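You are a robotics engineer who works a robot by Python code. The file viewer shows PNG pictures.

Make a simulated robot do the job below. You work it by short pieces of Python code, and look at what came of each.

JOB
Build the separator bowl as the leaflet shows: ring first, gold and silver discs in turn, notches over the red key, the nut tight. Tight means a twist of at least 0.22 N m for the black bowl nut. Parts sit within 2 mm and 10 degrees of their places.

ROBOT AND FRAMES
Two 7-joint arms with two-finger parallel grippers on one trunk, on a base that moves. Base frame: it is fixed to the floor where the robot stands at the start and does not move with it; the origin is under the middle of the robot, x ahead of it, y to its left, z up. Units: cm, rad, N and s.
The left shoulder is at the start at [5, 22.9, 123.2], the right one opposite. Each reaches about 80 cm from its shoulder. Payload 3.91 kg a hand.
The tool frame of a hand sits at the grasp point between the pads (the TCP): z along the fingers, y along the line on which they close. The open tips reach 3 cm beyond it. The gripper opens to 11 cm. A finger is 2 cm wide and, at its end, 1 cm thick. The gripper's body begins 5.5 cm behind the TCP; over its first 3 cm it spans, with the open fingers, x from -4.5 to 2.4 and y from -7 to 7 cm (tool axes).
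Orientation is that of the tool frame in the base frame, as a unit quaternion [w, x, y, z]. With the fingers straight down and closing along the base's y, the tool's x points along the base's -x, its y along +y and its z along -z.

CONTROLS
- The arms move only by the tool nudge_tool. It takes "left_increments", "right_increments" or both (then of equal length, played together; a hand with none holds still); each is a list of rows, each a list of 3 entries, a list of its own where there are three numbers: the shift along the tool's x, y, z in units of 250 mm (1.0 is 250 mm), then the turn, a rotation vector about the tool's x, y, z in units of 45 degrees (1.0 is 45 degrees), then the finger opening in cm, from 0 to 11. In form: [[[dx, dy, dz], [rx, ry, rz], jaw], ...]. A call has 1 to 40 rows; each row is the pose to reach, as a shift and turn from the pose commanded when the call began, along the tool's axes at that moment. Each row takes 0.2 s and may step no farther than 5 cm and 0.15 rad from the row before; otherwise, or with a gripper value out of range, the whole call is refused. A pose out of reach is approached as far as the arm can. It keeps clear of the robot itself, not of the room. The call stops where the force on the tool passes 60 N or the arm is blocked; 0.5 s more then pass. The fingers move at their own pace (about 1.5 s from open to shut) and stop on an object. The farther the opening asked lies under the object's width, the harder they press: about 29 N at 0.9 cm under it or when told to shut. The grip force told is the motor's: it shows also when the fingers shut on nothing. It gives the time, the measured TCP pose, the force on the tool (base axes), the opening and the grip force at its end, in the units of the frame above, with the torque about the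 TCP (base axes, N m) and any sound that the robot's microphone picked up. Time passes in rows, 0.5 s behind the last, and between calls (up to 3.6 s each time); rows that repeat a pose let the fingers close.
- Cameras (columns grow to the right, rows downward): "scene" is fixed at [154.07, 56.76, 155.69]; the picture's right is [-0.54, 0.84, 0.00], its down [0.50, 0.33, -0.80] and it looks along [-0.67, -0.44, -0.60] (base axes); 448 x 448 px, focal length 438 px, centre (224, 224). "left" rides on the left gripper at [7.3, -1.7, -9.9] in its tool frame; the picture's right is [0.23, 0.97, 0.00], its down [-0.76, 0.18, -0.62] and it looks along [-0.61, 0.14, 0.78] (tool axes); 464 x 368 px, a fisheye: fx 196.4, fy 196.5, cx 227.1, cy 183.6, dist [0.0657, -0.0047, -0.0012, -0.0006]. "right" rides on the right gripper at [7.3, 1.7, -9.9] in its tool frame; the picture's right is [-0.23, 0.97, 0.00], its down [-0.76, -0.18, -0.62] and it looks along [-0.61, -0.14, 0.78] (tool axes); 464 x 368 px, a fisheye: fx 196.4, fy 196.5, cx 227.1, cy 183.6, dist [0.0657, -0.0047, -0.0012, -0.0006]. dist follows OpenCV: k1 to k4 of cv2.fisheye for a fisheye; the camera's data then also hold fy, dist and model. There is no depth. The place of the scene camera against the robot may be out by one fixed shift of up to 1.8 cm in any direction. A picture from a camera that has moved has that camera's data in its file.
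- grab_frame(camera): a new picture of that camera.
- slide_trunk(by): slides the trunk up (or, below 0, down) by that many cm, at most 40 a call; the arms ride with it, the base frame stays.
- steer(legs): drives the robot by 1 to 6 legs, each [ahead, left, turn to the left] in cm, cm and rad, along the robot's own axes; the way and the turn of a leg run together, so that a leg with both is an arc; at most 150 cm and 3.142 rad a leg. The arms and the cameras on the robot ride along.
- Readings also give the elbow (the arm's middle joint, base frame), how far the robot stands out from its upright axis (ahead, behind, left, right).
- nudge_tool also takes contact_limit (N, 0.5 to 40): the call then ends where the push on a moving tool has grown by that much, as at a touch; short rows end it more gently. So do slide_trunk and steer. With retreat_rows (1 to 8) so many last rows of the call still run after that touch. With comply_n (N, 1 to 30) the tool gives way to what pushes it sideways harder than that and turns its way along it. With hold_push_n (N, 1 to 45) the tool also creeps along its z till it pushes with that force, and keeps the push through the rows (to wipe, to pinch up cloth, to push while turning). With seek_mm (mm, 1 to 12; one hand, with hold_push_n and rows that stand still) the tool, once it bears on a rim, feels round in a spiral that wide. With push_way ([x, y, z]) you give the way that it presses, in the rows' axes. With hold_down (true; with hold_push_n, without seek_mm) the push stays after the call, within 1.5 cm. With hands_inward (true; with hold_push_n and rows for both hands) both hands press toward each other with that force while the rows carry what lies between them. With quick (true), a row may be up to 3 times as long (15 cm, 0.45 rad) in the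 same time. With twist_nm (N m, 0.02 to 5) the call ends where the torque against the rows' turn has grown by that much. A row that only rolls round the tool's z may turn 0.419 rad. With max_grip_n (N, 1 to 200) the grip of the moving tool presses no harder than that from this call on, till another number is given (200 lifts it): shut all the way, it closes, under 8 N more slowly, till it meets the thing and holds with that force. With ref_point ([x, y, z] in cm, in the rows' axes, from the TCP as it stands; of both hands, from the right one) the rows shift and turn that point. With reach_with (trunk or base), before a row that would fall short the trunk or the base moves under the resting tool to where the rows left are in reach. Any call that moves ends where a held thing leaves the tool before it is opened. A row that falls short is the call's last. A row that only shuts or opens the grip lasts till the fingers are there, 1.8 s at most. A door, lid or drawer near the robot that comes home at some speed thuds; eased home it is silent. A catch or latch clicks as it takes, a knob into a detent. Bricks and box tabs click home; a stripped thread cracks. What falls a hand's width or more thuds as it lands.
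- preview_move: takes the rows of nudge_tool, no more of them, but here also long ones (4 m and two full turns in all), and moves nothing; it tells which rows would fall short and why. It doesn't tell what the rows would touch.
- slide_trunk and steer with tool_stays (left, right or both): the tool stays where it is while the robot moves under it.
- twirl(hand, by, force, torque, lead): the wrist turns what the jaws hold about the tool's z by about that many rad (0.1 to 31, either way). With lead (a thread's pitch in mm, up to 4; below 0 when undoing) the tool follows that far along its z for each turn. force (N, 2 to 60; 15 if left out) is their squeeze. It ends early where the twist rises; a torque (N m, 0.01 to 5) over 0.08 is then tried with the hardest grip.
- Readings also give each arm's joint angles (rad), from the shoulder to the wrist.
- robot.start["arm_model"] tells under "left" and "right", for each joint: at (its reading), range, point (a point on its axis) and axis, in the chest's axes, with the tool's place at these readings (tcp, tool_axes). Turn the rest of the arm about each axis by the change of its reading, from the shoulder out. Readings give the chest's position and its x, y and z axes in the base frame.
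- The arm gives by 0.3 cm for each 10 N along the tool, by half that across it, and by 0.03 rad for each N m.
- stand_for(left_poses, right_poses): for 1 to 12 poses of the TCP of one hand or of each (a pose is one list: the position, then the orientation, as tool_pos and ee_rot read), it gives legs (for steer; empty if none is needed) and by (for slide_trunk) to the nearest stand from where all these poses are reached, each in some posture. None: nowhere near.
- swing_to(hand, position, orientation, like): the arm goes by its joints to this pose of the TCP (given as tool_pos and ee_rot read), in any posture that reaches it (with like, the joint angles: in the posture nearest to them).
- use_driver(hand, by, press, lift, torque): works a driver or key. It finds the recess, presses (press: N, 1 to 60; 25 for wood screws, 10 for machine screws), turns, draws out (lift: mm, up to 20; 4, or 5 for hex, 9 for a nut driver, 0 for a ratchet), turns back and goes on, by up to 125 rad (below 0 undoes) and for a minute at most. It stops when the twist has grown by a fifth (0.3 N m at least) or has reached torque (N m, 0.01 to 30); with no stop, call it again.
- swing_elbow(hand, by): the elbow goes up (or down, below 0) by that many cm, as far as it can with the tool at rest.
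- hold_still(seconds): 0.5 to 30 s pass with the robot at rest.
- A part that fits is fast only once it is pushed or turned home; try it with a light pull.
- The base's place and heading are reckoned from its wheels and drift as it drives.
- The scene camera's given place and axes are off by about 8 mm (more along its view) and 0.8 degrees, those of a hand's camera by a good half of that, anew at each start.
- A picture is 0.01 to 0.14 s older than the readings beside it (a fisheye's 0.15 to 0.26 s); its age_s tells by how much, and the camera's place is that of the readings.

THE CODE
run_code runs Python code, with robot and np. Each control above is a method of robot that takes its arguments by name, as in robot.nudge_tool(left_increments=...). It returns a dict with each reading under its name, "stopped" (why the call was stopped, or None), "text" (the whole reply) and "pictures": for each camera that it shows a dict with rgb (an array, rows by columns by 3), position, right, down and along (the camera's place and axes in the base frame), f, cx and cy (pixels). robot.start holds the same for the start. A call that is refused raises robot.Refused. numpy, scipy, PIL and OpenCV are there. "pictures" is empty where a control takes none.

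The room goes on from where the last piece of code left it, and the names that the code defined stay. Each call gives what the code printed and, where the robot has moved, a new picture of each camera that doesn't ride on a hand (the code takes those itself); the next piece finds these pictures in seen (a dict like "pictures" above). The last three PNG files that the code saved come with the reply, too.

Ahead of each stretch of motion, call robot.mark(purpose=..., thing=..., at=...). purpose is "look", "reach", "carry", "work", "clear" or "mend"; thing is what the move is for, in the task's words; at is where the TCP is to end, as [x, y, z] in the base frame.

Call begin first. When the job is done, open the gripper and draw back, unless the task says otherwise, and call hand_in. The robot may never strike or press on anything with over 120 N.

Request:
begin()

```text
The code runs in /workdir/runs/start0.
t: 0.0
left_tool_pos: [31.26, 16.45, 122.58]
left_ee_rot: [0.0, -0.001, 1.0, -0.001]
left_ft_force: [0.1, -0.5, -0.1]
left_torque: [0.02, 0.0, 0.01]
left_width: 11.02
left_finger_force: 0.0
left_joint angles: [2.019, 0.836, -1.388, 2.145, -1.023, 1.817, -1.731]
left_elbow: [24.9, 44.64, 133.21]
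right_tool_pos: [39.56, -13.26, 122.02]
right_ee_rot: [0.0, 0.001, 1.0, 0.002]
right_ft_force: [0.4, -0.1, 0.6]
right_torque: [0.0, 0.0, 0.04]
right_width: 10.97
right_finger_force: 0.1
right_joint angles: [1.936, 0.654, -1.431, 1.845, -1.182, 1.827, -1.876]
right_elbow: [28.93, -40.26, 132.36]
trunk travel left (down, up): [-45.2, 5.1]
robot x, y, heading: [-0.48, -0.09, -0.003]
stands out: [44.0, 29.5, 50.9, 46.4]
chest position: [-0.06, 0.01, 123.22]
chest axes: [[1.0, 0.0, 0.0], [0.0, 1.0, 0.0], [0.0, 0.0, 1.0]]
at 0 s; pictures: scene
```

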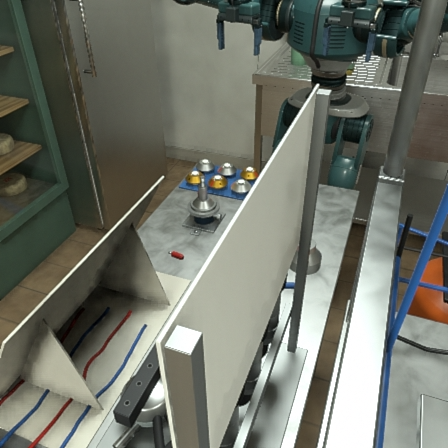

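```python
from PIL import Image
import cv2
print(robot.start.keys())
print(robot.start['arm_model'])
def save(p,name,s=2):
    im=Image.fromarray(p['rgb']); im=im.resize((im.width*s,im.height*s),Image.LANCZOS); im.save(name)
P0={}
for c in ['scene','left','right']:
    r=robot.grab_frame(camera=c)
    p=r['pictures'][c]; P0[c]=p
    print(c,{k:v for k,v in p.items() if k!='rgb'})
    save(p,c+'.png',2)
print(r.keys()); print(r['text'])
```

```text
dict_keys(['stopped', 'text', 't', 'left_tool_pos', 'left_ee_rot', 'left_ft_force', 'left_torque', 'left_width', 'left_finger_force', 'left_joint angles', 'left_elbow', 'right_tool_pos', 'right_ee_rot', 'right_ft_force', 'right_torque', 'right_width', 'right_finger_force', 'right_joint angles', 'right_elbow', 'trunk travel left (down, up)', 'robot x, y, heading', 'stands out', 'chest position', 'chest axes', 'pictures', 'arm_model'])
{'left': {'at': [2.02004, 0.83531, -1.38823, 2.14484, -1.02259, 1.81654, -1.73154], 'range': [[-1.15192, 2.96706], [-0.40143, 2.56563], [-2.56563, 2.56563], [0.03491, 2.51327], [-2.86234, 2.86234], [-2.00713, 2.00713], [-3.00197, 3.00197]], 'point': [[5.0, 16.46, 0.0], [5.0, 22.9, 0.0], [10.62, 29.8, 2.71], [24.89, 44.57, 10.0], [28.04, 35.91, 13.36], [31.25, 16.39, 18.36], [31.25, 16.38, 12.86]], 'axis': [[0.0, -1.0, 0.0], [-0.4343, 0.0, 0.9007], [-0.6044, -0.7415, -0.2914], [0.5484, -0.1218, -0.8273], [-0.1571, 0.9567, -0.245], [0.9868, 0.1621, 0.0002], [-0.0005, 0.0017, 1.0]], 'slides': [False, False, False, False, False, False, False], 'tcp': [31.26, 16.36, -0.64], 'tool_axes': [[-1.0, -0.002, -0.0005], [-0.002, 1.0, -0.0017], [0.0005, -0.0017, -1.0]]}, 'right': {'at': [1.93557, 0.65397, -1.43134, 1.84516, -1.18194, 1.82806, -1.87675], 'range': [[-1.15192, 2.96706], [-0.40143, 2.56563], [-2.56563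, 2.56563], [0.03491, 2.51327], [-2.86234, 2.86234], [-2.00713, 2.00713], [-3.00197, 3.00197]], 'point': [[5.0, -16.46, 0.0], [5.0, -22.9, 0.0], [11.9, -28.56, 2.63], [29.01, -40.18, 9.47], [33.53, -32.08, 12.65], [39.51, -13.29, 17.86], [39.51, -13.28, 12.36]], 'axis': [[0.0, -1.0, 0.0], [0.3568, 0.0, -0.9342], [0.7415, -0.6083, 0.2832], [-0.4323, -0.1103, 0.8949], [0.2931, 0.9214, 0.2552], [-0.953, 0.303, 0.0006], [-0.0003, 0.0009, -1.0]], 'slides': [False, False, False, False, False, False, False], 'tcp': [39.51, -13.27, -1.14], 'tool_axes': [[-1.0, 0.002, 0.0003], [0.002, 1.0, 0.0009], [-0.0003, 0.0009, -1.0]]}}
scene {'position': array([154.07,  56.76, 155.69]), 'right': array([-0.5449,  0.8385,  0.    ]), 'down': array([ 0.502 ,  0.3262, -0.801 ]), 'along': array([-0.6716, -0.4365, -0.5987]), 'f': 438.0, 'cx': 224.0, 'cy': 224.0, 'age_s': 0.06}
left {'position': array([ 23.95,  14.65, 132.34]), 'right': array([-0.2288,  0.9735, -0.0014]), 'down': array([0.7604, 0.1796, 0.6241]), 'along': array([ 0.6079,  0.1417, -0.7813]), 'f': 196.4, 'cx': 227.1, 'cy': 183.6, 'fy': 196.5, 'dist': array([ 0.0657, -0.0047, -0.0012, -0.0006]), 'model': 'fisheye', 'age_s': 0.186}
right {'position': array([ 32.18, -11.58, 131.86]), 'right': array([2.294e-01, 9.733e-01, 6.000e-04]), 'down': array([ 0.7603, -0.1797,  0.6242]), 'along': array([ 0.6077, -0.1428, -0.7813]), 'f': 196.4, 'cx': 227.1, 'cy': 183.6, 'fy': 196.5, 'dist': array([ 0.0657, -0.0047, -0.0012, -0.0006]), 'model': 'fisheye', 'age_s': 0.233}
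dict_keys(['stopped', 'text', 'taken', 'pictures'])
taken
at 0 s; pictures: scene.png, left.png, right.png
```

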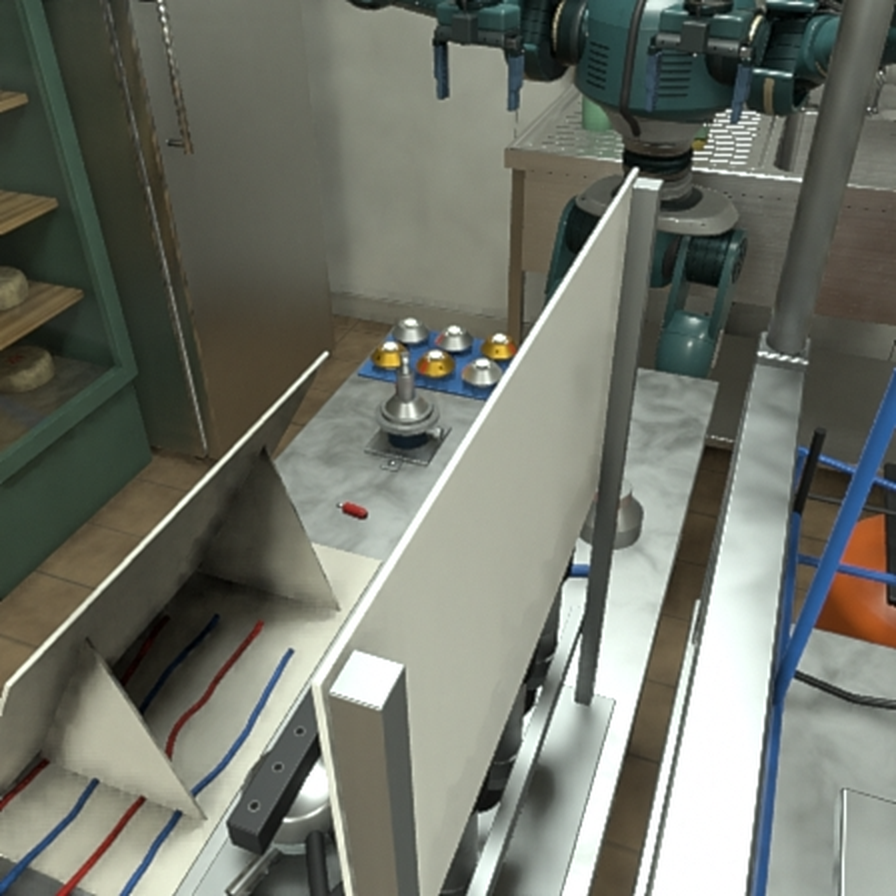

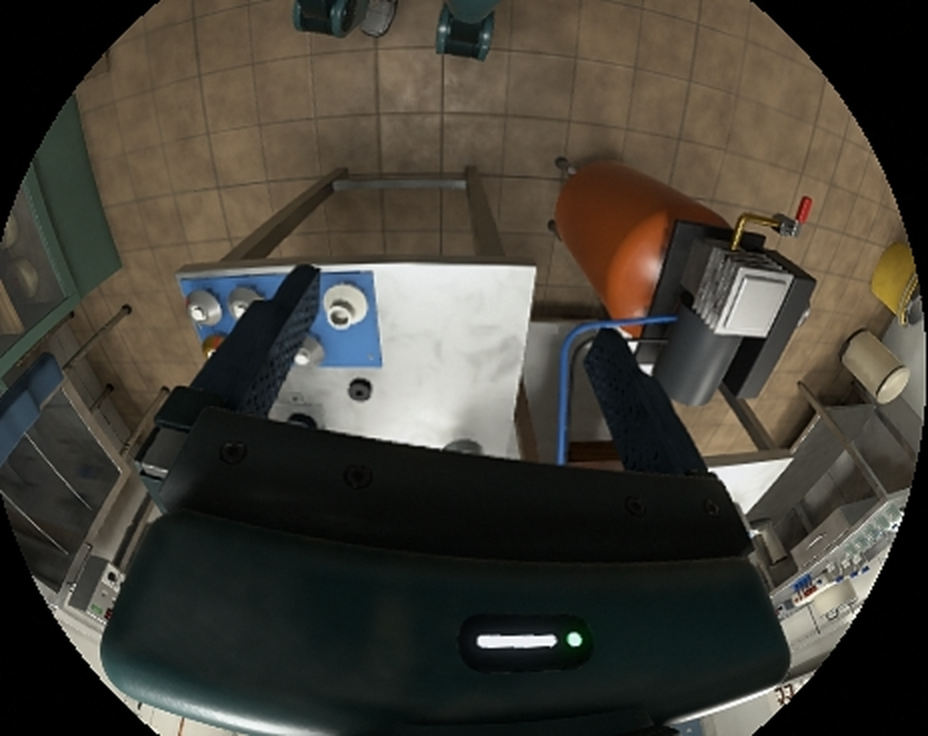

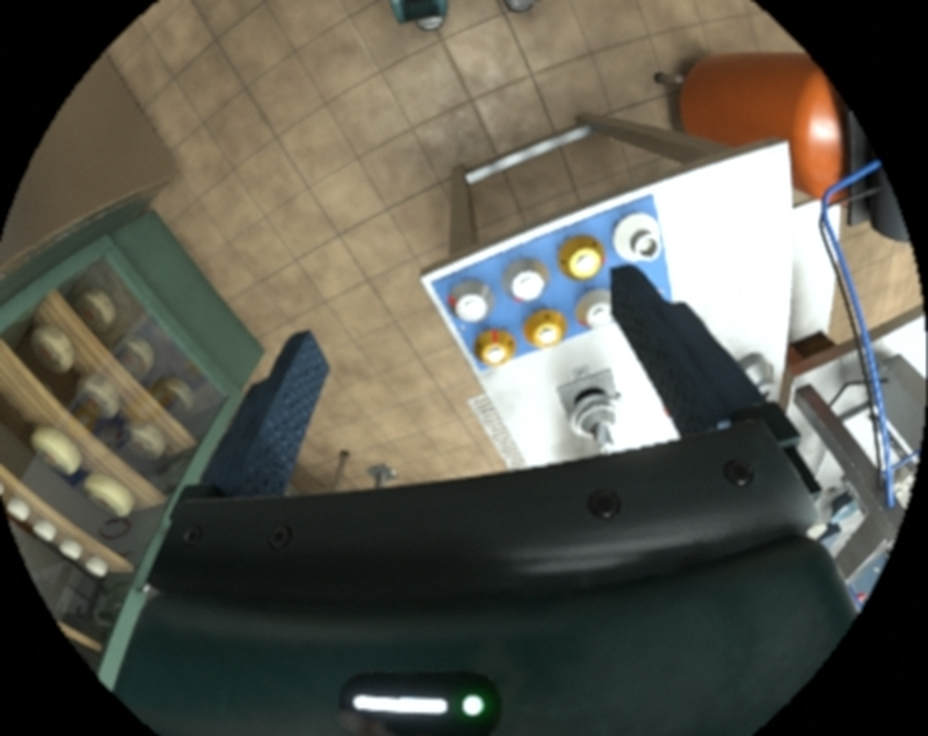

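```python
from scipy.spatial.transform import Rotation as Rot
def ray(p,u,v):
    x=(u-p['cx'])/p['f']; y=(v-p['cy'])/p.get('fy',p['f'])
    if p.get('model')=='fisheye':
        td=np.hypot(x,y); k=p['dist']; th=td
        for _ in range(20):
            th=th-(th*(1+k[0]*th**2+k[1]*th**4+k[2]*th**6+k[3]*th**8)-td)/(1+3*k[0]*th**2+5*k[1]*th**4+7*k[2]*th**6+9*k[3]*th**8)
        s=np.sin(th)/max(td,1e-9); d=np.array([x*s,y*s,np.cos(th)])
    else:
        d=np.array([x,y,1.]); d/=np.linalg.norm(d)
    w=d[0]*np.array(p['right'])+d[1]*np.array(p['down'])+d[2]*np.array(p['along'])
    return np.array(p['position'],float), w/np.linalg.norm(w)
def proj(p,X):
    X=np.asarray(X,float); D=X-np.array(p['position'])
    x=D@np.array(p['right']); y=D@np.array(p['down']); z=D@np.array(p['along'])
    if p.get('model')=='fisheye':
        r=np.hypot(x,y); th=np.arctan2(r,z); k=p['dist']
        td=th*(1+k[0]*th**2+k[1]*th**4+k[2]*th**6+k[3]*th**8); s=td/np.maximum(r,1e-9)
        return np.stack([p['cx']+p['f']*x*s,p['cy']+p['fy']*y*s],-1)
    return np.stack([p['cx']+p['f']*x/z,p['cy']+p['f']*y/z],-1)
def onz(p,u,v,z):
    o,d=ray(p,u,v); return o+d*(z-o[2])/d[2]
def tri(obs):
    A=np.zeros((3,3)); b=np.zeros(3); R=[]
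    for p,u,v in obs:
        o,d=ray(p,u,v); M=np.eye(3)-np.outer(d,d); A+=M; b+=M@o; R.append((o,M))
    X=np.linalg.solve(A,b); return X,[round(float(np.linalg.norm(M@(X-o))),2) for o,M in R]
def crop(p,box,s,name,rot=False):
    im=Image.fromarray(p['rgb']).crop(box); im=im.resize((im.width*s,im.height*s),Image.BICUBIC)
    if rot: im=im.rotate(180)
    im.save(name)
crop(P0['scene'],(160,145,270,270),8,'a.png')
crop(P0['left'],(80,115,250,235),6,'b.png')
crop(P0['right'],(200,85,400,245),5,'c.png')
# table corner, discs
print(tri([(P0['left'],178/2,272/2),(P0['right'],422/2,277/2)]))
print(tri([(P0['left'],535/2,267/2),(P0['right'],787/2,143/2)]))
print(tri([(P0['left'],198/2,313/2),(P0['right'],471/2,308/2),(P0['scene'],411/2,323/2)]))
print(tri([(P0['right'],494/2,353/2),(P0['scene'],390/2,347/2)]))
print(tri([(P0['right'],585/2,263/2),(P0['scene'],500/2,340/2)]))
```

```text
(array([ 52.83116571, -20.82298593,  84.93551602]), [0.16, 0.16])
(array([41.30756566, 29.07669783, 87.19744165]), [0.17, 0.17])
(array([ 55.8861573 , -14.68010576,  89.76970561]), [0.19, 0.56, 0.69])
(array([ 63.53036566, -13.05206086,  89.60170655]), [0.57, 0.57])
(array([53.01451133, -0.15433247, 89.56752923]), [0.5, 0.5])
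at 0 s; pictures: a.png, b.png, c.png
```

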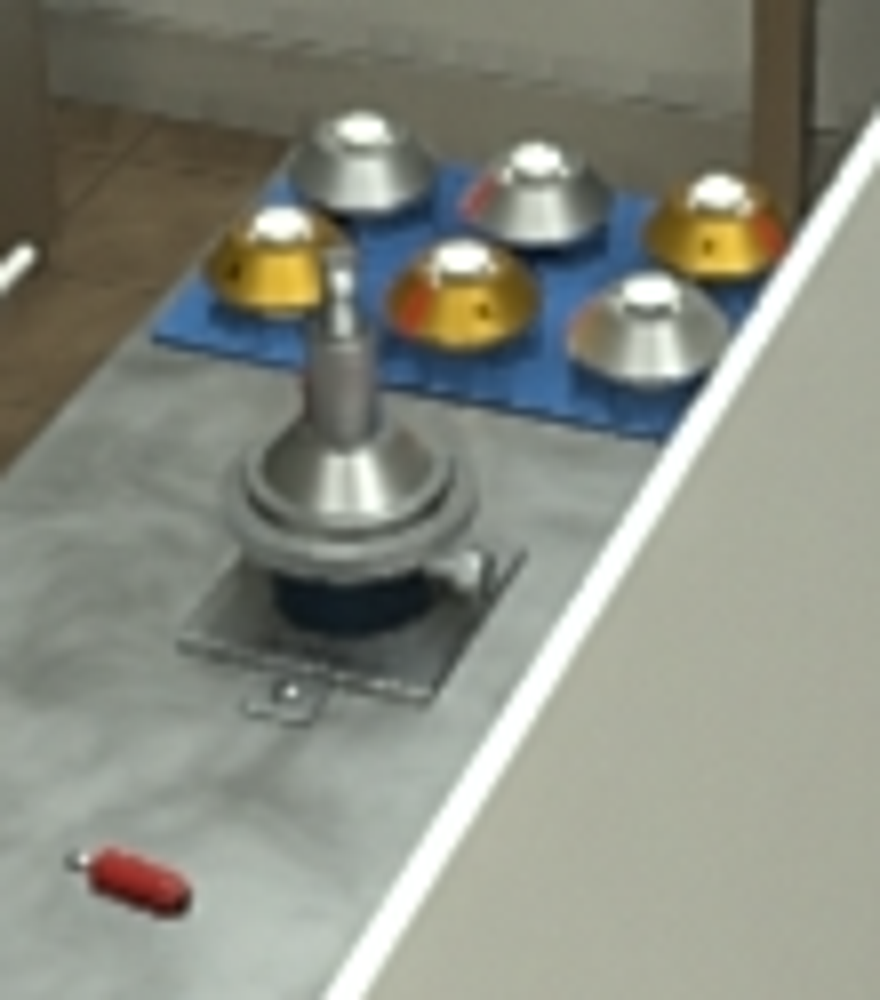

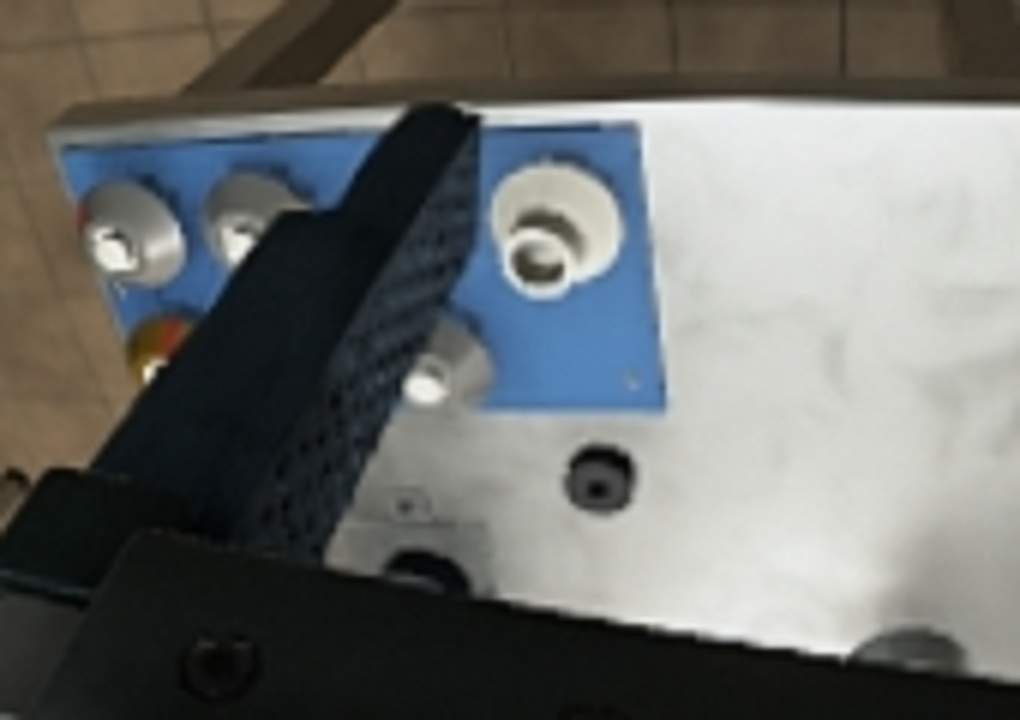

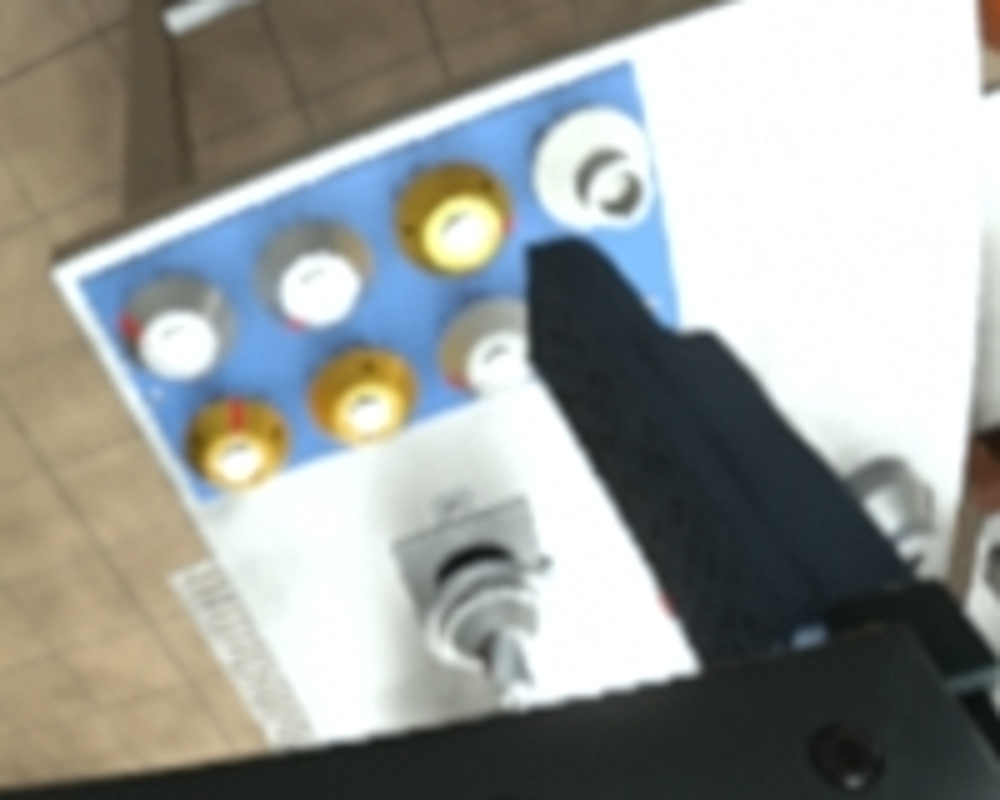

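```python
def topdown(p,z,x0,x1,y0,y1,s=10,grid=5,name=None):
    # image up = +x, image left = +y
    xs=np.arange(x1,x0,-1/s); ys=np.arange(y1,y0,-1/s)
    X,Y=np.meshgrid(xs,ys,indexing='ij')
    uv=proj(p,np.stack([X,Y,np.full_like(X,z)],-1)).astype(np.float32)
    im=cv2.remap(p['rgb'],uv[...,0],uv[...,1],cv2.INTER_CUBIC)
    im=np.ascontiguousarray(im)
    if grid:
        for x in np.arange(np.ceil(x0/grid)*grid,x1,grid):
            r=int((x1-x)*s); cv2.line(im,(0,r),(8,r),(255,0,0),1); cv2.putText(im,'%g'%x,(10,r+4),0,0.4,(255,0,0),1)
            for y in np.arange(np.ceil(y0/grid)*grid,y1,grid):
                c=int((y1-y)*s); cv2.circle(im,(c,r),1,(0,200,0),-1)
        for y in np.arange(np.ceil(y0/grid)*grid,y1,grid):
            c=int((y1-y)*s); cv2.line(im,(c,0),(c,8),(255,0,0),1); cv2.putText(im,'%g'%y,(c-8,20),0,0.4,(255,0,0),1)
    if name: Image.fromarray(im).save(name)
    return im
for c,n in zip(['scene','left','right'],'abc'):
    topdown(P0[c],86.5,35,135,-45,50,9,5,n+'.png')
```

```text
at 0 s; pictures: a.png, b.png, c.png
```

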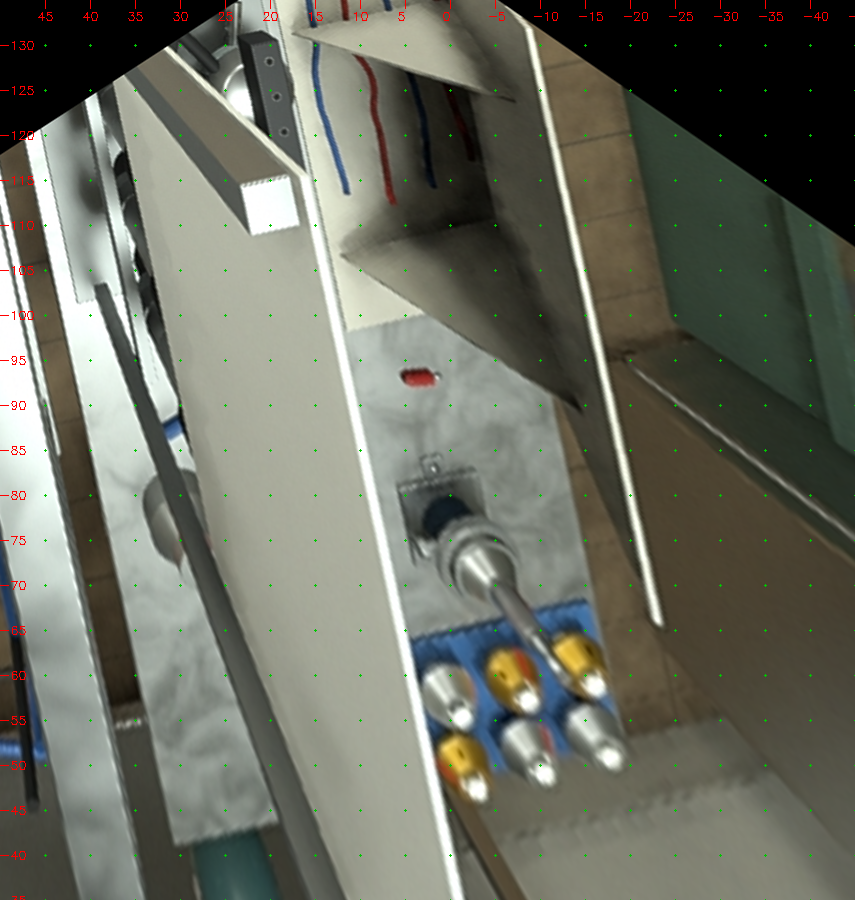

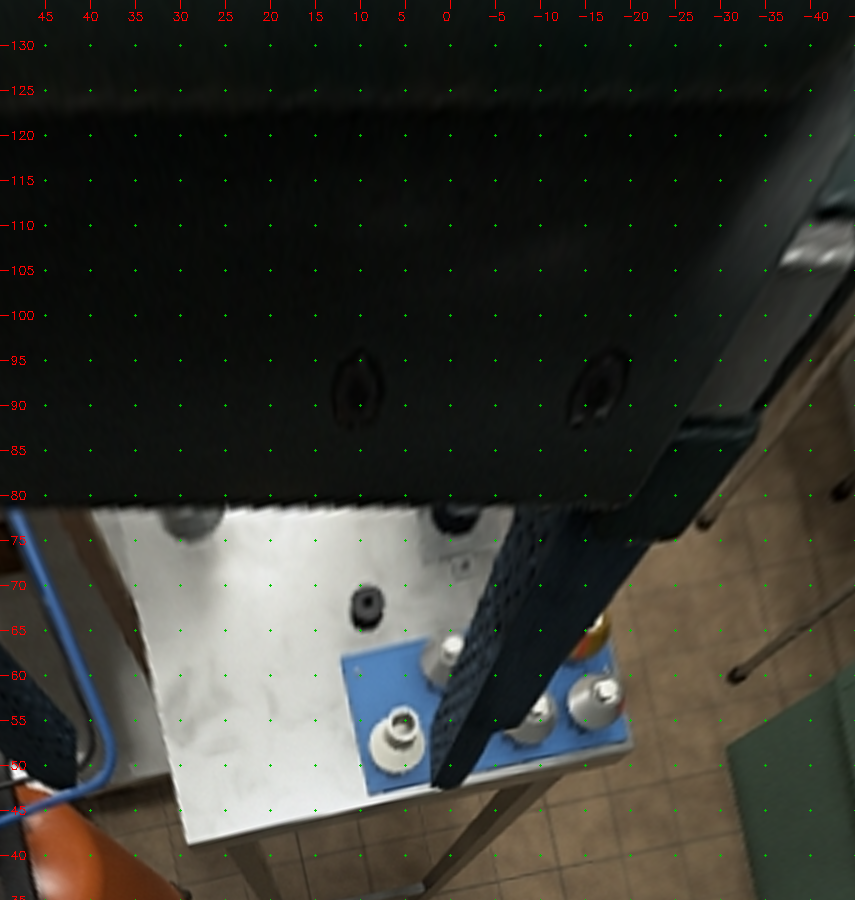

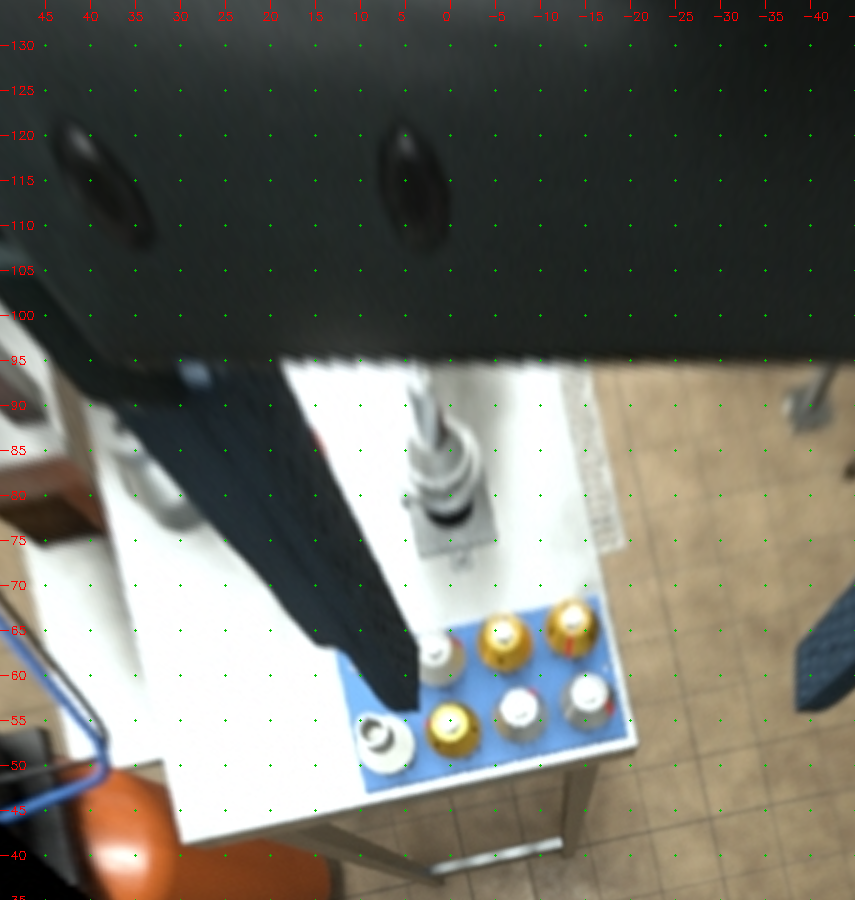

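```python
def persp(p,target,fov=60,n=800,up=(0,0,1),name=None):
    o=np.array(p['position']); a=np.array(target,float)-o; a/=np.linalg.norm(a)
    r=np.cross(a,np.array(up,float)); r/=np.linalg.norm(r); d=np.cross(a,r)
    f=n/2/np.tan(np.radians(fov/2))
    V,U=np.mgrid[0:n,0:n]
    D=a+((U-n/2)/f)[...,None]*r+((V-n/2)/f)[...,None]*d
    uv=proj(p,o+D).astype(np.float32)
    im=cv2.remap(p['rgb'],uv[...,0],uv[...,1],cv2.INTER_CUBIC)
    if name: Image.fromarray(im).save(name)
    return dict(rgb=im,position=o,right=r,down=d,along=a,f=f,cx=n/2,cy=n/2)
q=persp(P0['left'],(55,55,80),100,name='a.png')
q2=persp(P0['right'],(70,45,95),80,name='b.png')
topdown(P0['left'],0,-20,100,-60,100,6,10,'c.png')
for z in [86,100,110,120,130]:
    print(z,onz(P0['scene'],392,180,z).round(1),onz(P0['scene'],355,447,z).round(1),onz(P0['scene'],323,92,z).round(1),onz(P0['scene'],183,340,z).round(1))
```

```text
86 [28.9 36.9 86. ] [114.   55.4  86. ] [-30.5 -10.6  86. ] [112.2  19.9  86. ]
100 [ 54.   40.9 100. ] [122.   55.7 100. ] [  6.6   2.9 100. ] [120.6  27.3 100. ]
110 [ 72.   43.7 110. ] [127.8  55.9 110. ] [ 33.1  12.6 110. ] [126.6  32.6 110. ]
120 [ 90.   46.6 120. ] [133.5  56.1 120. ] [ 59.6  22.3 120. ] [132.6  37.9 120. ]
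130 [107.9  49.4 130. ] [139.3  56.3 130. ] [ 86.   31.9 130. ] [138.6  43.2 130. ]
at 0 s; pictures: a.png, b.png, c.png
```

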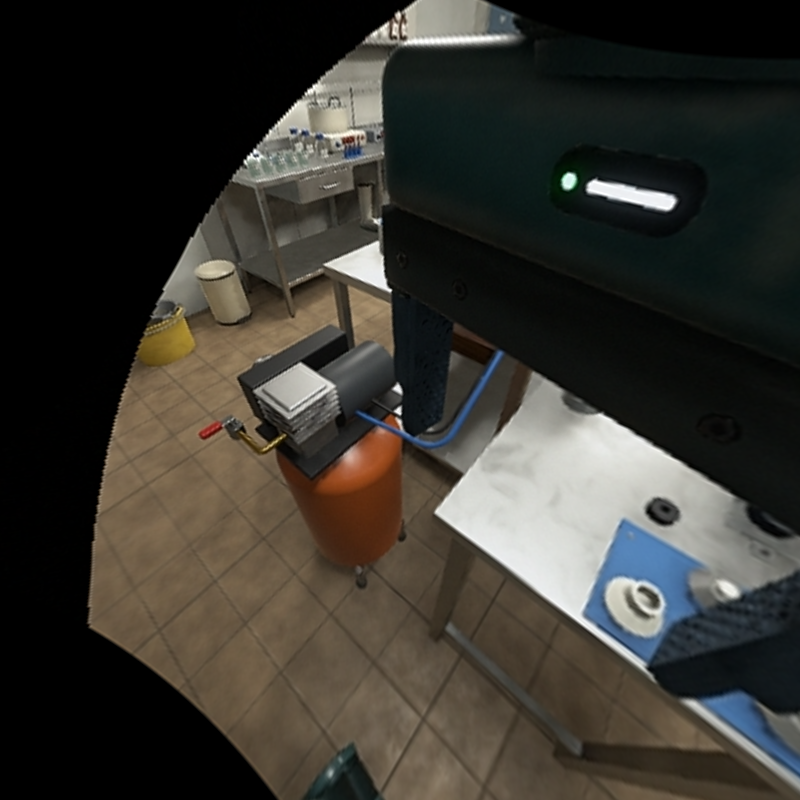

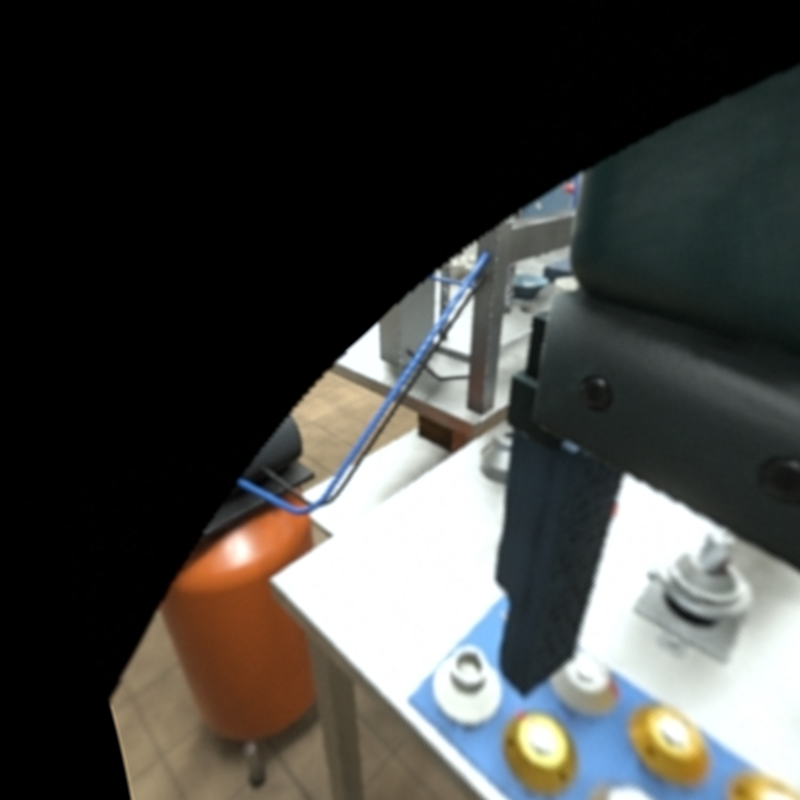

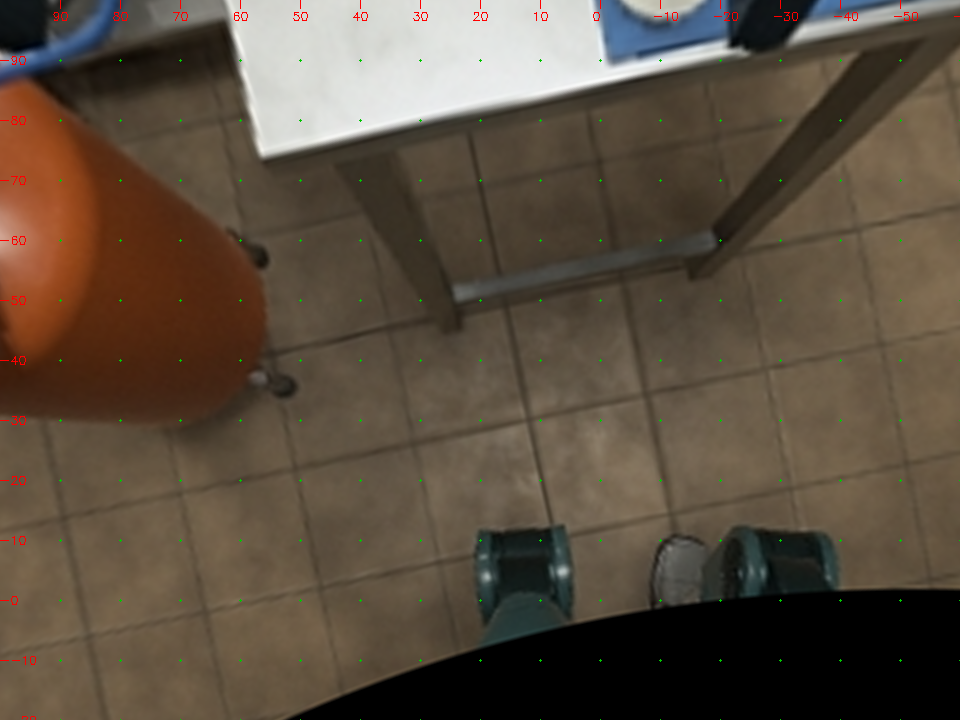

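```python
from scipy.optimize import least_squares
def Rdown(yaw):
    return Rot.from_euler('z',yaw).as_matrix()@np.diag([-1.,1,-1])
def quat(R):
    q=Rot.from_matrix(R).as_quat(); return [float(q[3]),float(q[0]),float(q[1]),float(q[2])]
def mat(q): return Rot.from_quat([q[1],q[2],q[3],q[0]]).as_matrix()
AM=robot.start['arm_model']
def fk(h,q):
    m=AM[h]; R=np.eye(3); t=np.zeros(3); pts=[]
    for i in range(7):
        a=np.array(m['axis'][i]); p=np.array(m['point'][i]); pts.append(R@p+t)
        Ri=Rot.from_rotvec(a/np.linalg.norm(a)*(q[i]-m['at'][i])).as_matrix()
        t=t+R@(p-Ri@p); R=R@Ri
    return R@np.array(m['tcp'])+t, R@np.array(m['tool_axes']).T, np.array(pts)
def ik(h,pos,R,q0,chest,heading=0):
    C=Rot.from_euler('z',heading).as_matrix(); pos=C.T@(np.array(pos)-chest); R=C.T@R
    lo,hi=np.array(AM[h]['range']).T
    def f(q):
        p,Rr,_=fk(h,q); return np.r_[p-pos,30*Rot.from_matrix(Rr@R.T).as_rotvec(),0.05*(q-q0)]
    s=least_squares(f,np.clip(q0,lo+1e-3,hi-1e-3),bounds=(lo,hi))
    return s.x,np.linalg.norm(s.fun[:6]),C@fk(h,s.x)[2][3]+chest
pts=[(78,0,97),(78,0,115),(79,29,92),(86,15,88),(56,-14.7,89),(63.5,-13,89),(53,0,89),(52,6.5,90),(66.5,9.5,89)]
print(robot.stand_for(left_poses=[list(p)+quat(Rdown(0)) for p in pts])['text'])
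for ch,hd in [((25,-10,123.2),0),((25,-10,116),0),((24,-10,120),-0.1)]:
    print(ch,hd)
    for p in pts:
        q,e,el=ik('left',p,Rdown(0),np.array(AM['left']['at']),np.array(ch),hd); print(p,q.round(2),round(e,2),el.round(0))
```

```text
legs: [[15.0, -7.5, 0.0], [0.0, 0.0, -0.524]]
by: 0.0
(25, -10, 123.2) 0
(78, 0, 97) [ 1.54  0.39 -1.76  1.35 -1.55  1.37 -2.19] 0.0 [ 59.  23. 122.]
(78, 0, 115) [ 1.82  0.39 -1.61  1.31 -1.36  1.68 -2.21] 0.0 [ 59.  23. 130.]
(79, 29, 92) [ 1.44  0.88 -1.77  1.18 -1.53  1.26 -2.84] 0.0 [ 51.  36. 120.]
(86, 15, 88) [ 1.36  0.39 -1.77  0.74 -1.49  1.24 -2.79] 0.0 [ 59.  23. 117.]
(56, -14.7, 89) [ 1.35  0.1  -1.86  1.81 -1.87  1.33 -1.36] 0.0 [ 60.  14. 116.]
(63.5, -13, 89) [ 1.39  0.15 -1.85  1.62 -1.77  1.28 -1.61] 0.0 [ 60.  16. 117.]
(53, 0, 89) [ 1.29  0.61 -1.88  2.23 -2.05  1.36 -1.43] 0.0 [ 55.  29. 115.]
(52, 6.5, 90) [ 1.31  0.87 -1.9   2.36 -2.08  1.33 -1.56] 0.0 [ 50.  35. 117.]
(66.5, 9.5, 89) [ 1.4   0.8  -1.86  1.86 -1.81  1.22 -2.02] 0.0 [ 53.  34. 119.]
(25, -10, 116) 0
(78, 0, 97) [ 1.65  0.41 -1.7   1.37 -1.48  1.49 -2.18] 0.0 [ 59.  23. 118.]
(78, 0, 115) [ 1.93  0.34 -1.57  1.18 -1.3   1.81 -2.26] 0.0 [ 58.  21. 126.]
(79, 29, 92) [ 1.57  0.92 -1.74  1.25 -1.52  1.41 -2.82] 0.0 [ 50.  36. 116.]
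(86, 15, 88) [ 1.49  0.47 -1.75  0.89 -1.49  1.35 -2.72] 0.0 [ 58.  25. 113.]
(56, -14.7, 89) [ 1.51  0.11 -1.78  1.9  -1.7   1.39 -1.34] 0.0 [ 61.  14. 114.]
(63.5, -13, 89) [ 1.53  0.17 -1.77  1.71 -1.65  1.37 -1.59] 0.0 [ 61.  16. 114.]
(53, 0, 89) [ 1.46  0.63 -1.78  2.34 -1.84  1.44 -1.41] 0.0 [ 56.  30. 113.]
(52, 6.5, 90) [ 1.48  0.91 -1.8   2.47 -1.84  1.43 -1.56] 0.0 [ 50.  36. 114.]
(66.5, 9.5, 89) [ 1.53  0.85 -1.78  1.95 -1.69  1.35 -2.02] 0.0 [ 52.  35. 115.]
(24, -10, 120) -0.1
(78, 0, 97) [ 1.59  0.54 -1.73  1.44 -1.53  1.42 -2.15] 0.0 [ 60.  24. 120.]
(78, 0, 115) [ 1.87  0.51 -1.59  1.34 -1.34  1.75 -2.19] 0.0 [ 59.  23. 128.]
(79, 29, 92) [ 1.51  1.05 -1.77  1.28 -1.53  1.32 -2.82] 0.0 [ 51.  36. 118.]
(86, 15, 88) [ 1.42  0.6  -1.76  0.93 -1.5   1.27 -2.7 ] 0.0 [ 59.  25. 116.]
(56, -14.7, 89) [ 1.41  0.22 -1.82  1.91 -1.82  1.36 -1.31] 0.0 [ 62.  14. 115.]
(63.5, -13, 89) [ 1.45  0.28 -1.81  1.73 -1.74  1.32 -1.56] 0.0 [ 62.  16. 116.]
(53, 0, 89) [ 1.35  0.74 -1.84  2.33 -1.98  1.39 -1.38] 0.0 [ 57.  29. 114.]
(52, 6.5, 90) [ 1.38  1.02 -1.87  2.46 -2.01  1.37 -1.54] 0.0 [ 51.  36. 116.]
(66.5, 9.5, 89) [ 1.46  0.96 -1.83  1.96 -1.77  1.27 -2.  ] 0.0 [ 53.  35. 117.]
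at 0 s; pictures: scene
```

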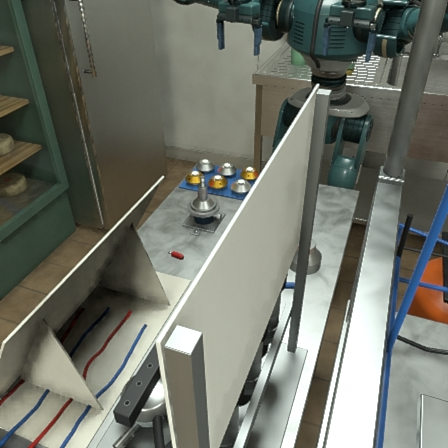

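```python
robot.mark(purpose="reach",thing="separator bowl parts",at=[56.2,7.5,122.6])
S=robot.steer(legs=[[25,-9,0]])
print(S['text'])
def grab(c): return robot.grab_frame(camera=c)['pictures'][c]
P1={c:grab(c) for c in ['scene','left','right']}
save(P1['left'],'a.png'); save(P1['right'],'b.png')
```

```text
t: 6.1
left_tool_pos: [52.21, 9.06, 122.59]
left_ee_rot: [0.0, -0.001, 1.0, -0.001]
left_ft_force: [-0.9, -0.2, 0.0]
left_torque: [0.03, 0.02, -0.02]
left_width: 11.02
left_finger_force: 0.1
left_joint angles: [2.019, 0.836, -1.388, 2.145, -1.023, 1.817, -1.731]
left_elbow: [45.64, 37.26, 133.19]
right_tool_pos: [60.28, -20.68, 121.93]
right_ee_rot: [0.0, 0.001, 1.0, 0.002]
right_ft_force: [-0.1, 0.1, -0.8]
right_torque: [0.02, 0.02, 0.01]
right_width: 10.97
right_finger_force: 0.1
right_joint angles: [1.936, 0.654, -1.431, 1.845, -1.182, 1.827, -1.876]
right_elbow: [50.02, -47.42, 132.51]
trunk travel left (down, up): [-45.2, 5.1]
robot x, y, heading: [21.07, -7.34, 0.003]
stands out: [44.0, 29.5, 50.9, 46.4]
chest position: [20.84, -7.35, 123.2]
chest axes: [[1.0, 0.0004, 0.0], [-0.0004, 1.0, 0.0], [0.0, 0.0, 1.0]]
stops so far: 1
stopped in leg 1: the robot was blocked (the scanner: something stands in the base's way); the commanded pose is now the measured one
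at 6 s; pictures: scene, a.png, b.png
```

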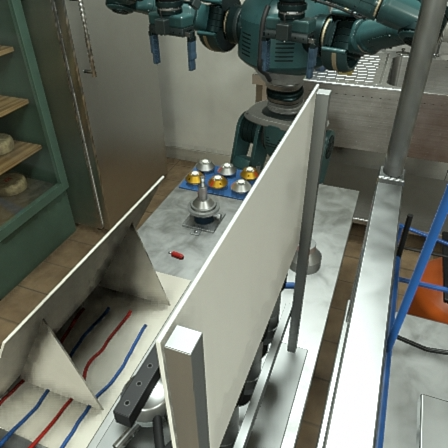

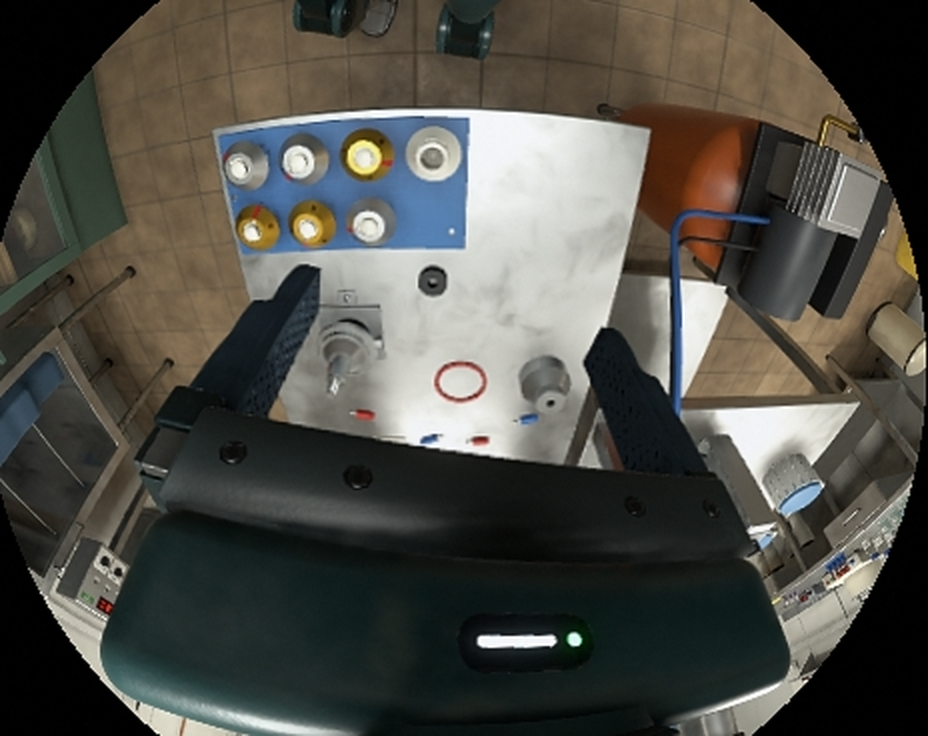

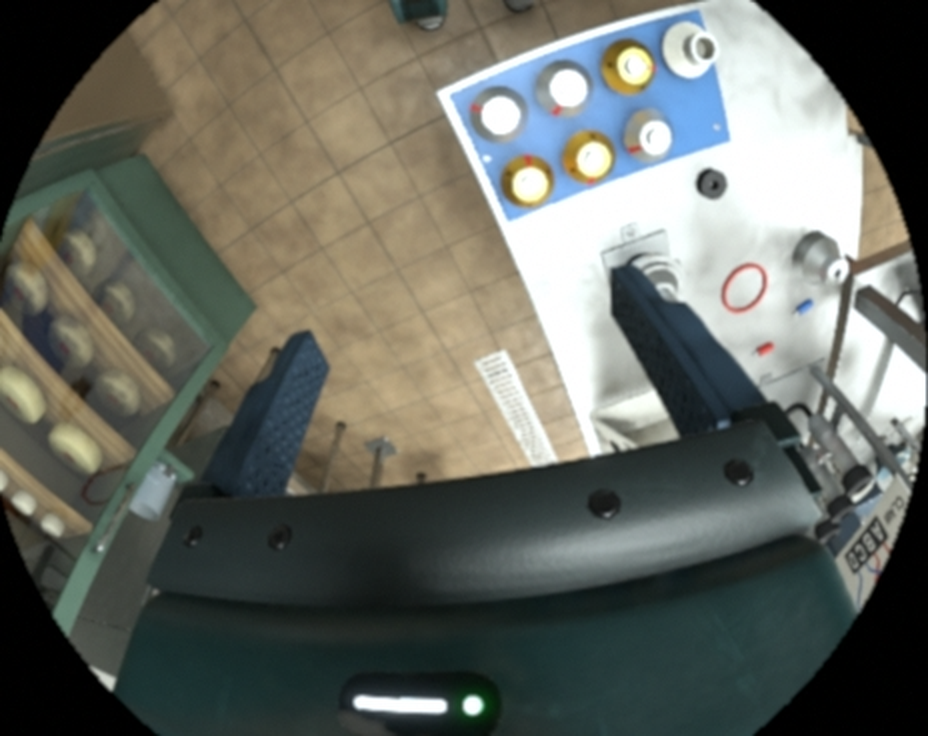

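```python
topdown(P1['left'],86.5,40,105,-25,45,14,5,'a.png')
topdown(P1['right'],86.5,40,130,-25,55,11,5,'b.png')
q=persp(P1['right'],(115,30,105),60,name='c.png')
```

```text
at 6 s; pictures: a.png, b.png, c.png
```

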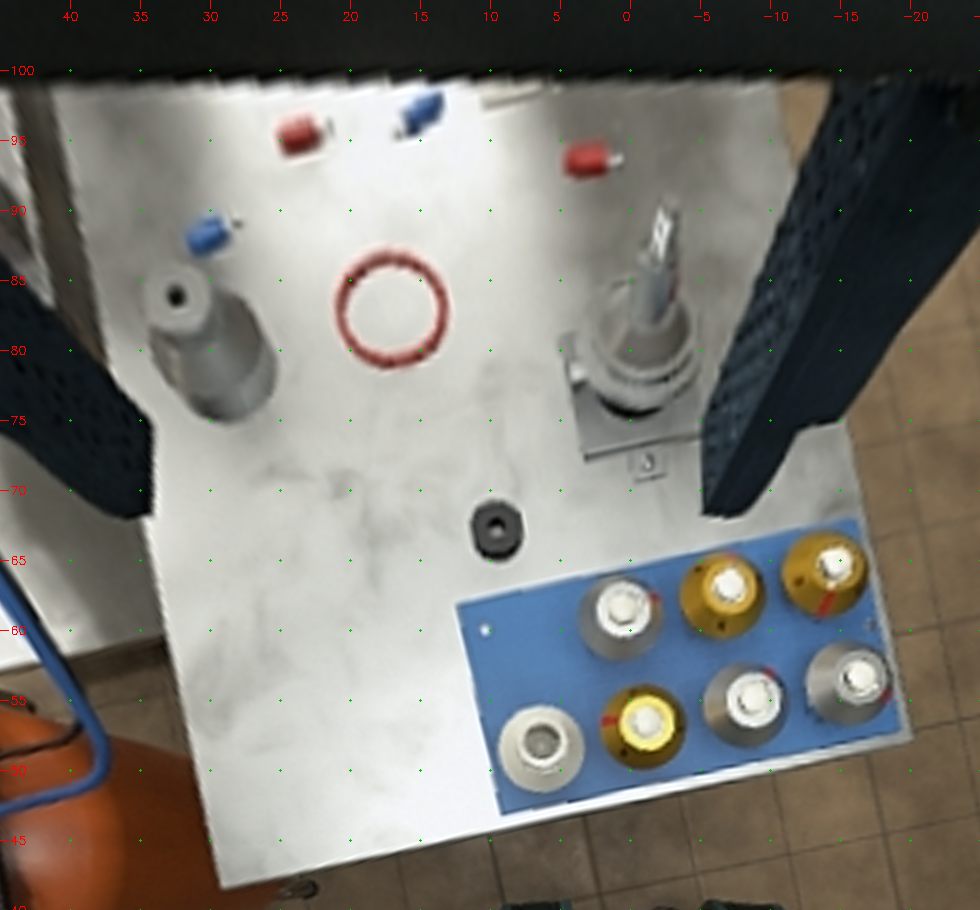

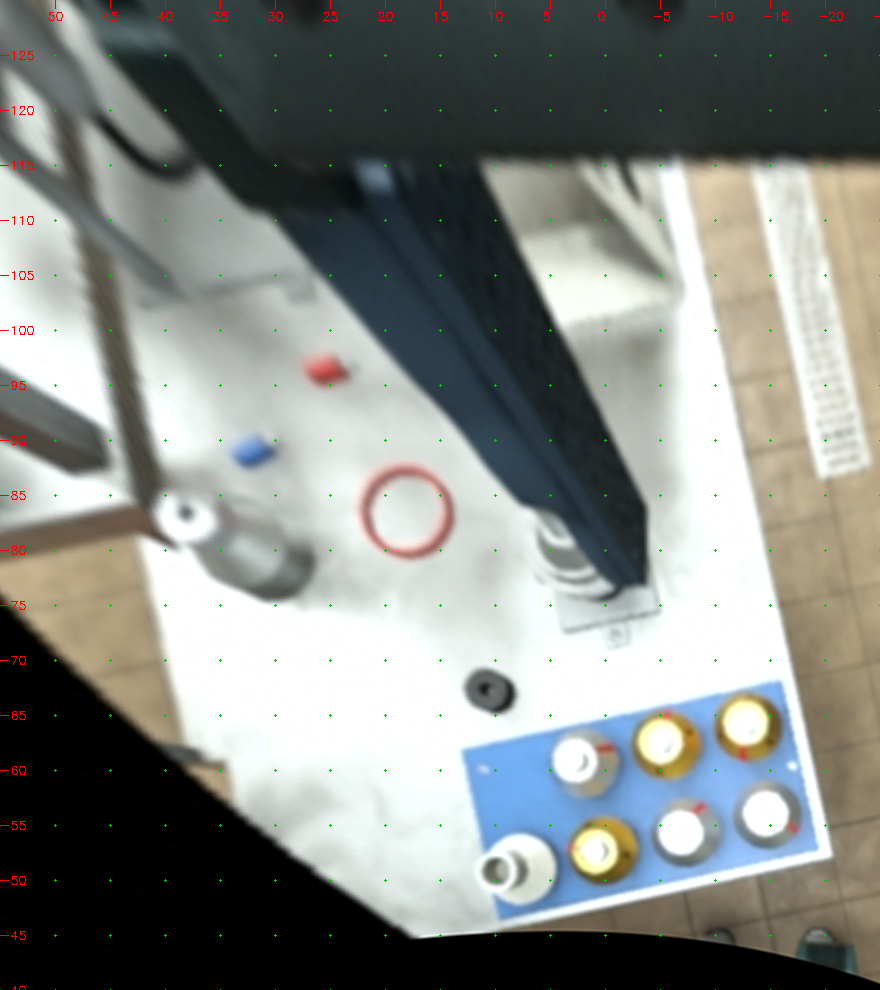

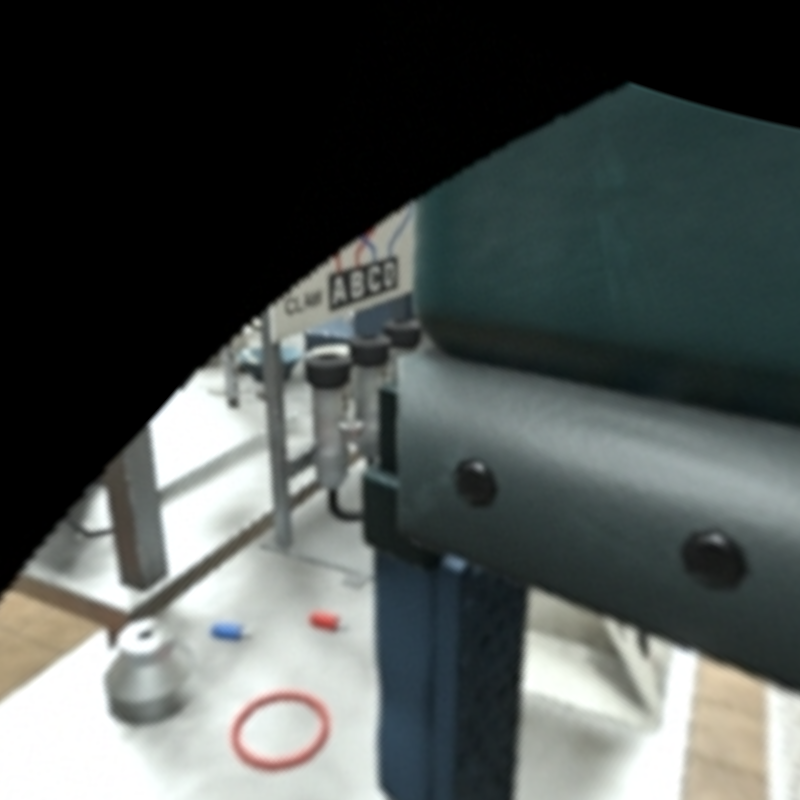

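```python
def sideview(p,C,w=7,z0=84,z1=106,s=40,name=None,grid=True):
    # picture on the vertical plane through C that faces the camera
    o=np.array(p['position']); a=np.array([C[0]-o[0],C[1]-o[1],0.]); a/=np.linalg.norm(a); r=np.cross(a,[0,0,1.])
    zs=np.arange(z1,z0,-1/s); us=np.arange(-w,w,1/s)
    Z,U=np.meshgrid(zs,us,indexing='ij')
    X=np.array([C[0],C[1],0.])+U[...,None]*r+Z[...,None]*np.array([0,0,1.])
    uv=proj(p,X).astype(np.float32)
    im=np.ascontiguousarray(cv2.remap(p['rgb'],uv[...,0],uv[...,1],cv2.INTER_CUBIC))
    if grid:
        for z in np.arange(np.ceil(z0),z1):
            rr=int((z1-z)*s); cv2.line(im,(0,rr),(8,rr),(255,0,0),1); cv2.putText(im,'%g'%z,(10,rr+4),0,0.4,(255,0,0),1)
            for u in np.arange(-int(w),w): cv2.circle(im,(int((u+w)*s),rr),1,(0,220,0) if u else (255,0,255),-1)
    if name: Image.fromarray(im).save(name)
    return im
print('ring',tri([(P1['left'],461/2,381/2),(P1['right'],745/2,288/2)]))
print('mat corner',tri([(P1['left'],466/2,248/2),(P1['right'],730/2,141/2),(P0['left'],80+665/6,115+411/6)]))
print('mat corner',tri([(P1['left'],469/2,119/2),(P1['right'],703/2,10/2),(P0['left'],80+638/6,115+122/6),(P0['right'],200+631/5,85+60/5)]))
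print('bolt',tri([(P1['left'],347/2,298/2),(P1['right'],630/2,232/2),(P0['left'],80+405/6,115+505/6)]))
print('top',tri([(P1['left'],334/2,391/2),(P0['scene'],202.5,176.5)]))
Image.fromarray(np.hstack([sideview(P0['scene'],(77.5,0.3)),sideview(P1['left'],(77.7,-0.1))])).save('a.png')
Image.fromarray(np.hstack([sideview(P1['right'],(78.6,28.8)),sideview(P1['left'],(78.6,28.8))])).save('b.png')
Image.fromarray(np.hstack([sideview(P0['scene'],(61.5,-5.5),5,84,94,50),sideview(P0['left'],(55,-14.5),5,84,94,50)])).save('c.png')
```

```text
ring (array([82.37103832, 17.11954683, 87.50130988]), [0.42, 0.42])
mat corner (array([61.63125529, 12.52389099, 87.24005427]), [0.13, 0.23, 0.21])
mat corner (array([46.66485127,  9.34499009, 87.25667858]), [0.25, 0.38, 0.37, 0.25])
bolt (array([71.92051337, -1.17524591, 86.93394774]), [0.17, 0.21, 0.21])
top (array([77.05848055,  0.38642779, 99.29384783]), [0.12, 0.12])
at 6 s; pictures: a.png, b.png, c.png
```

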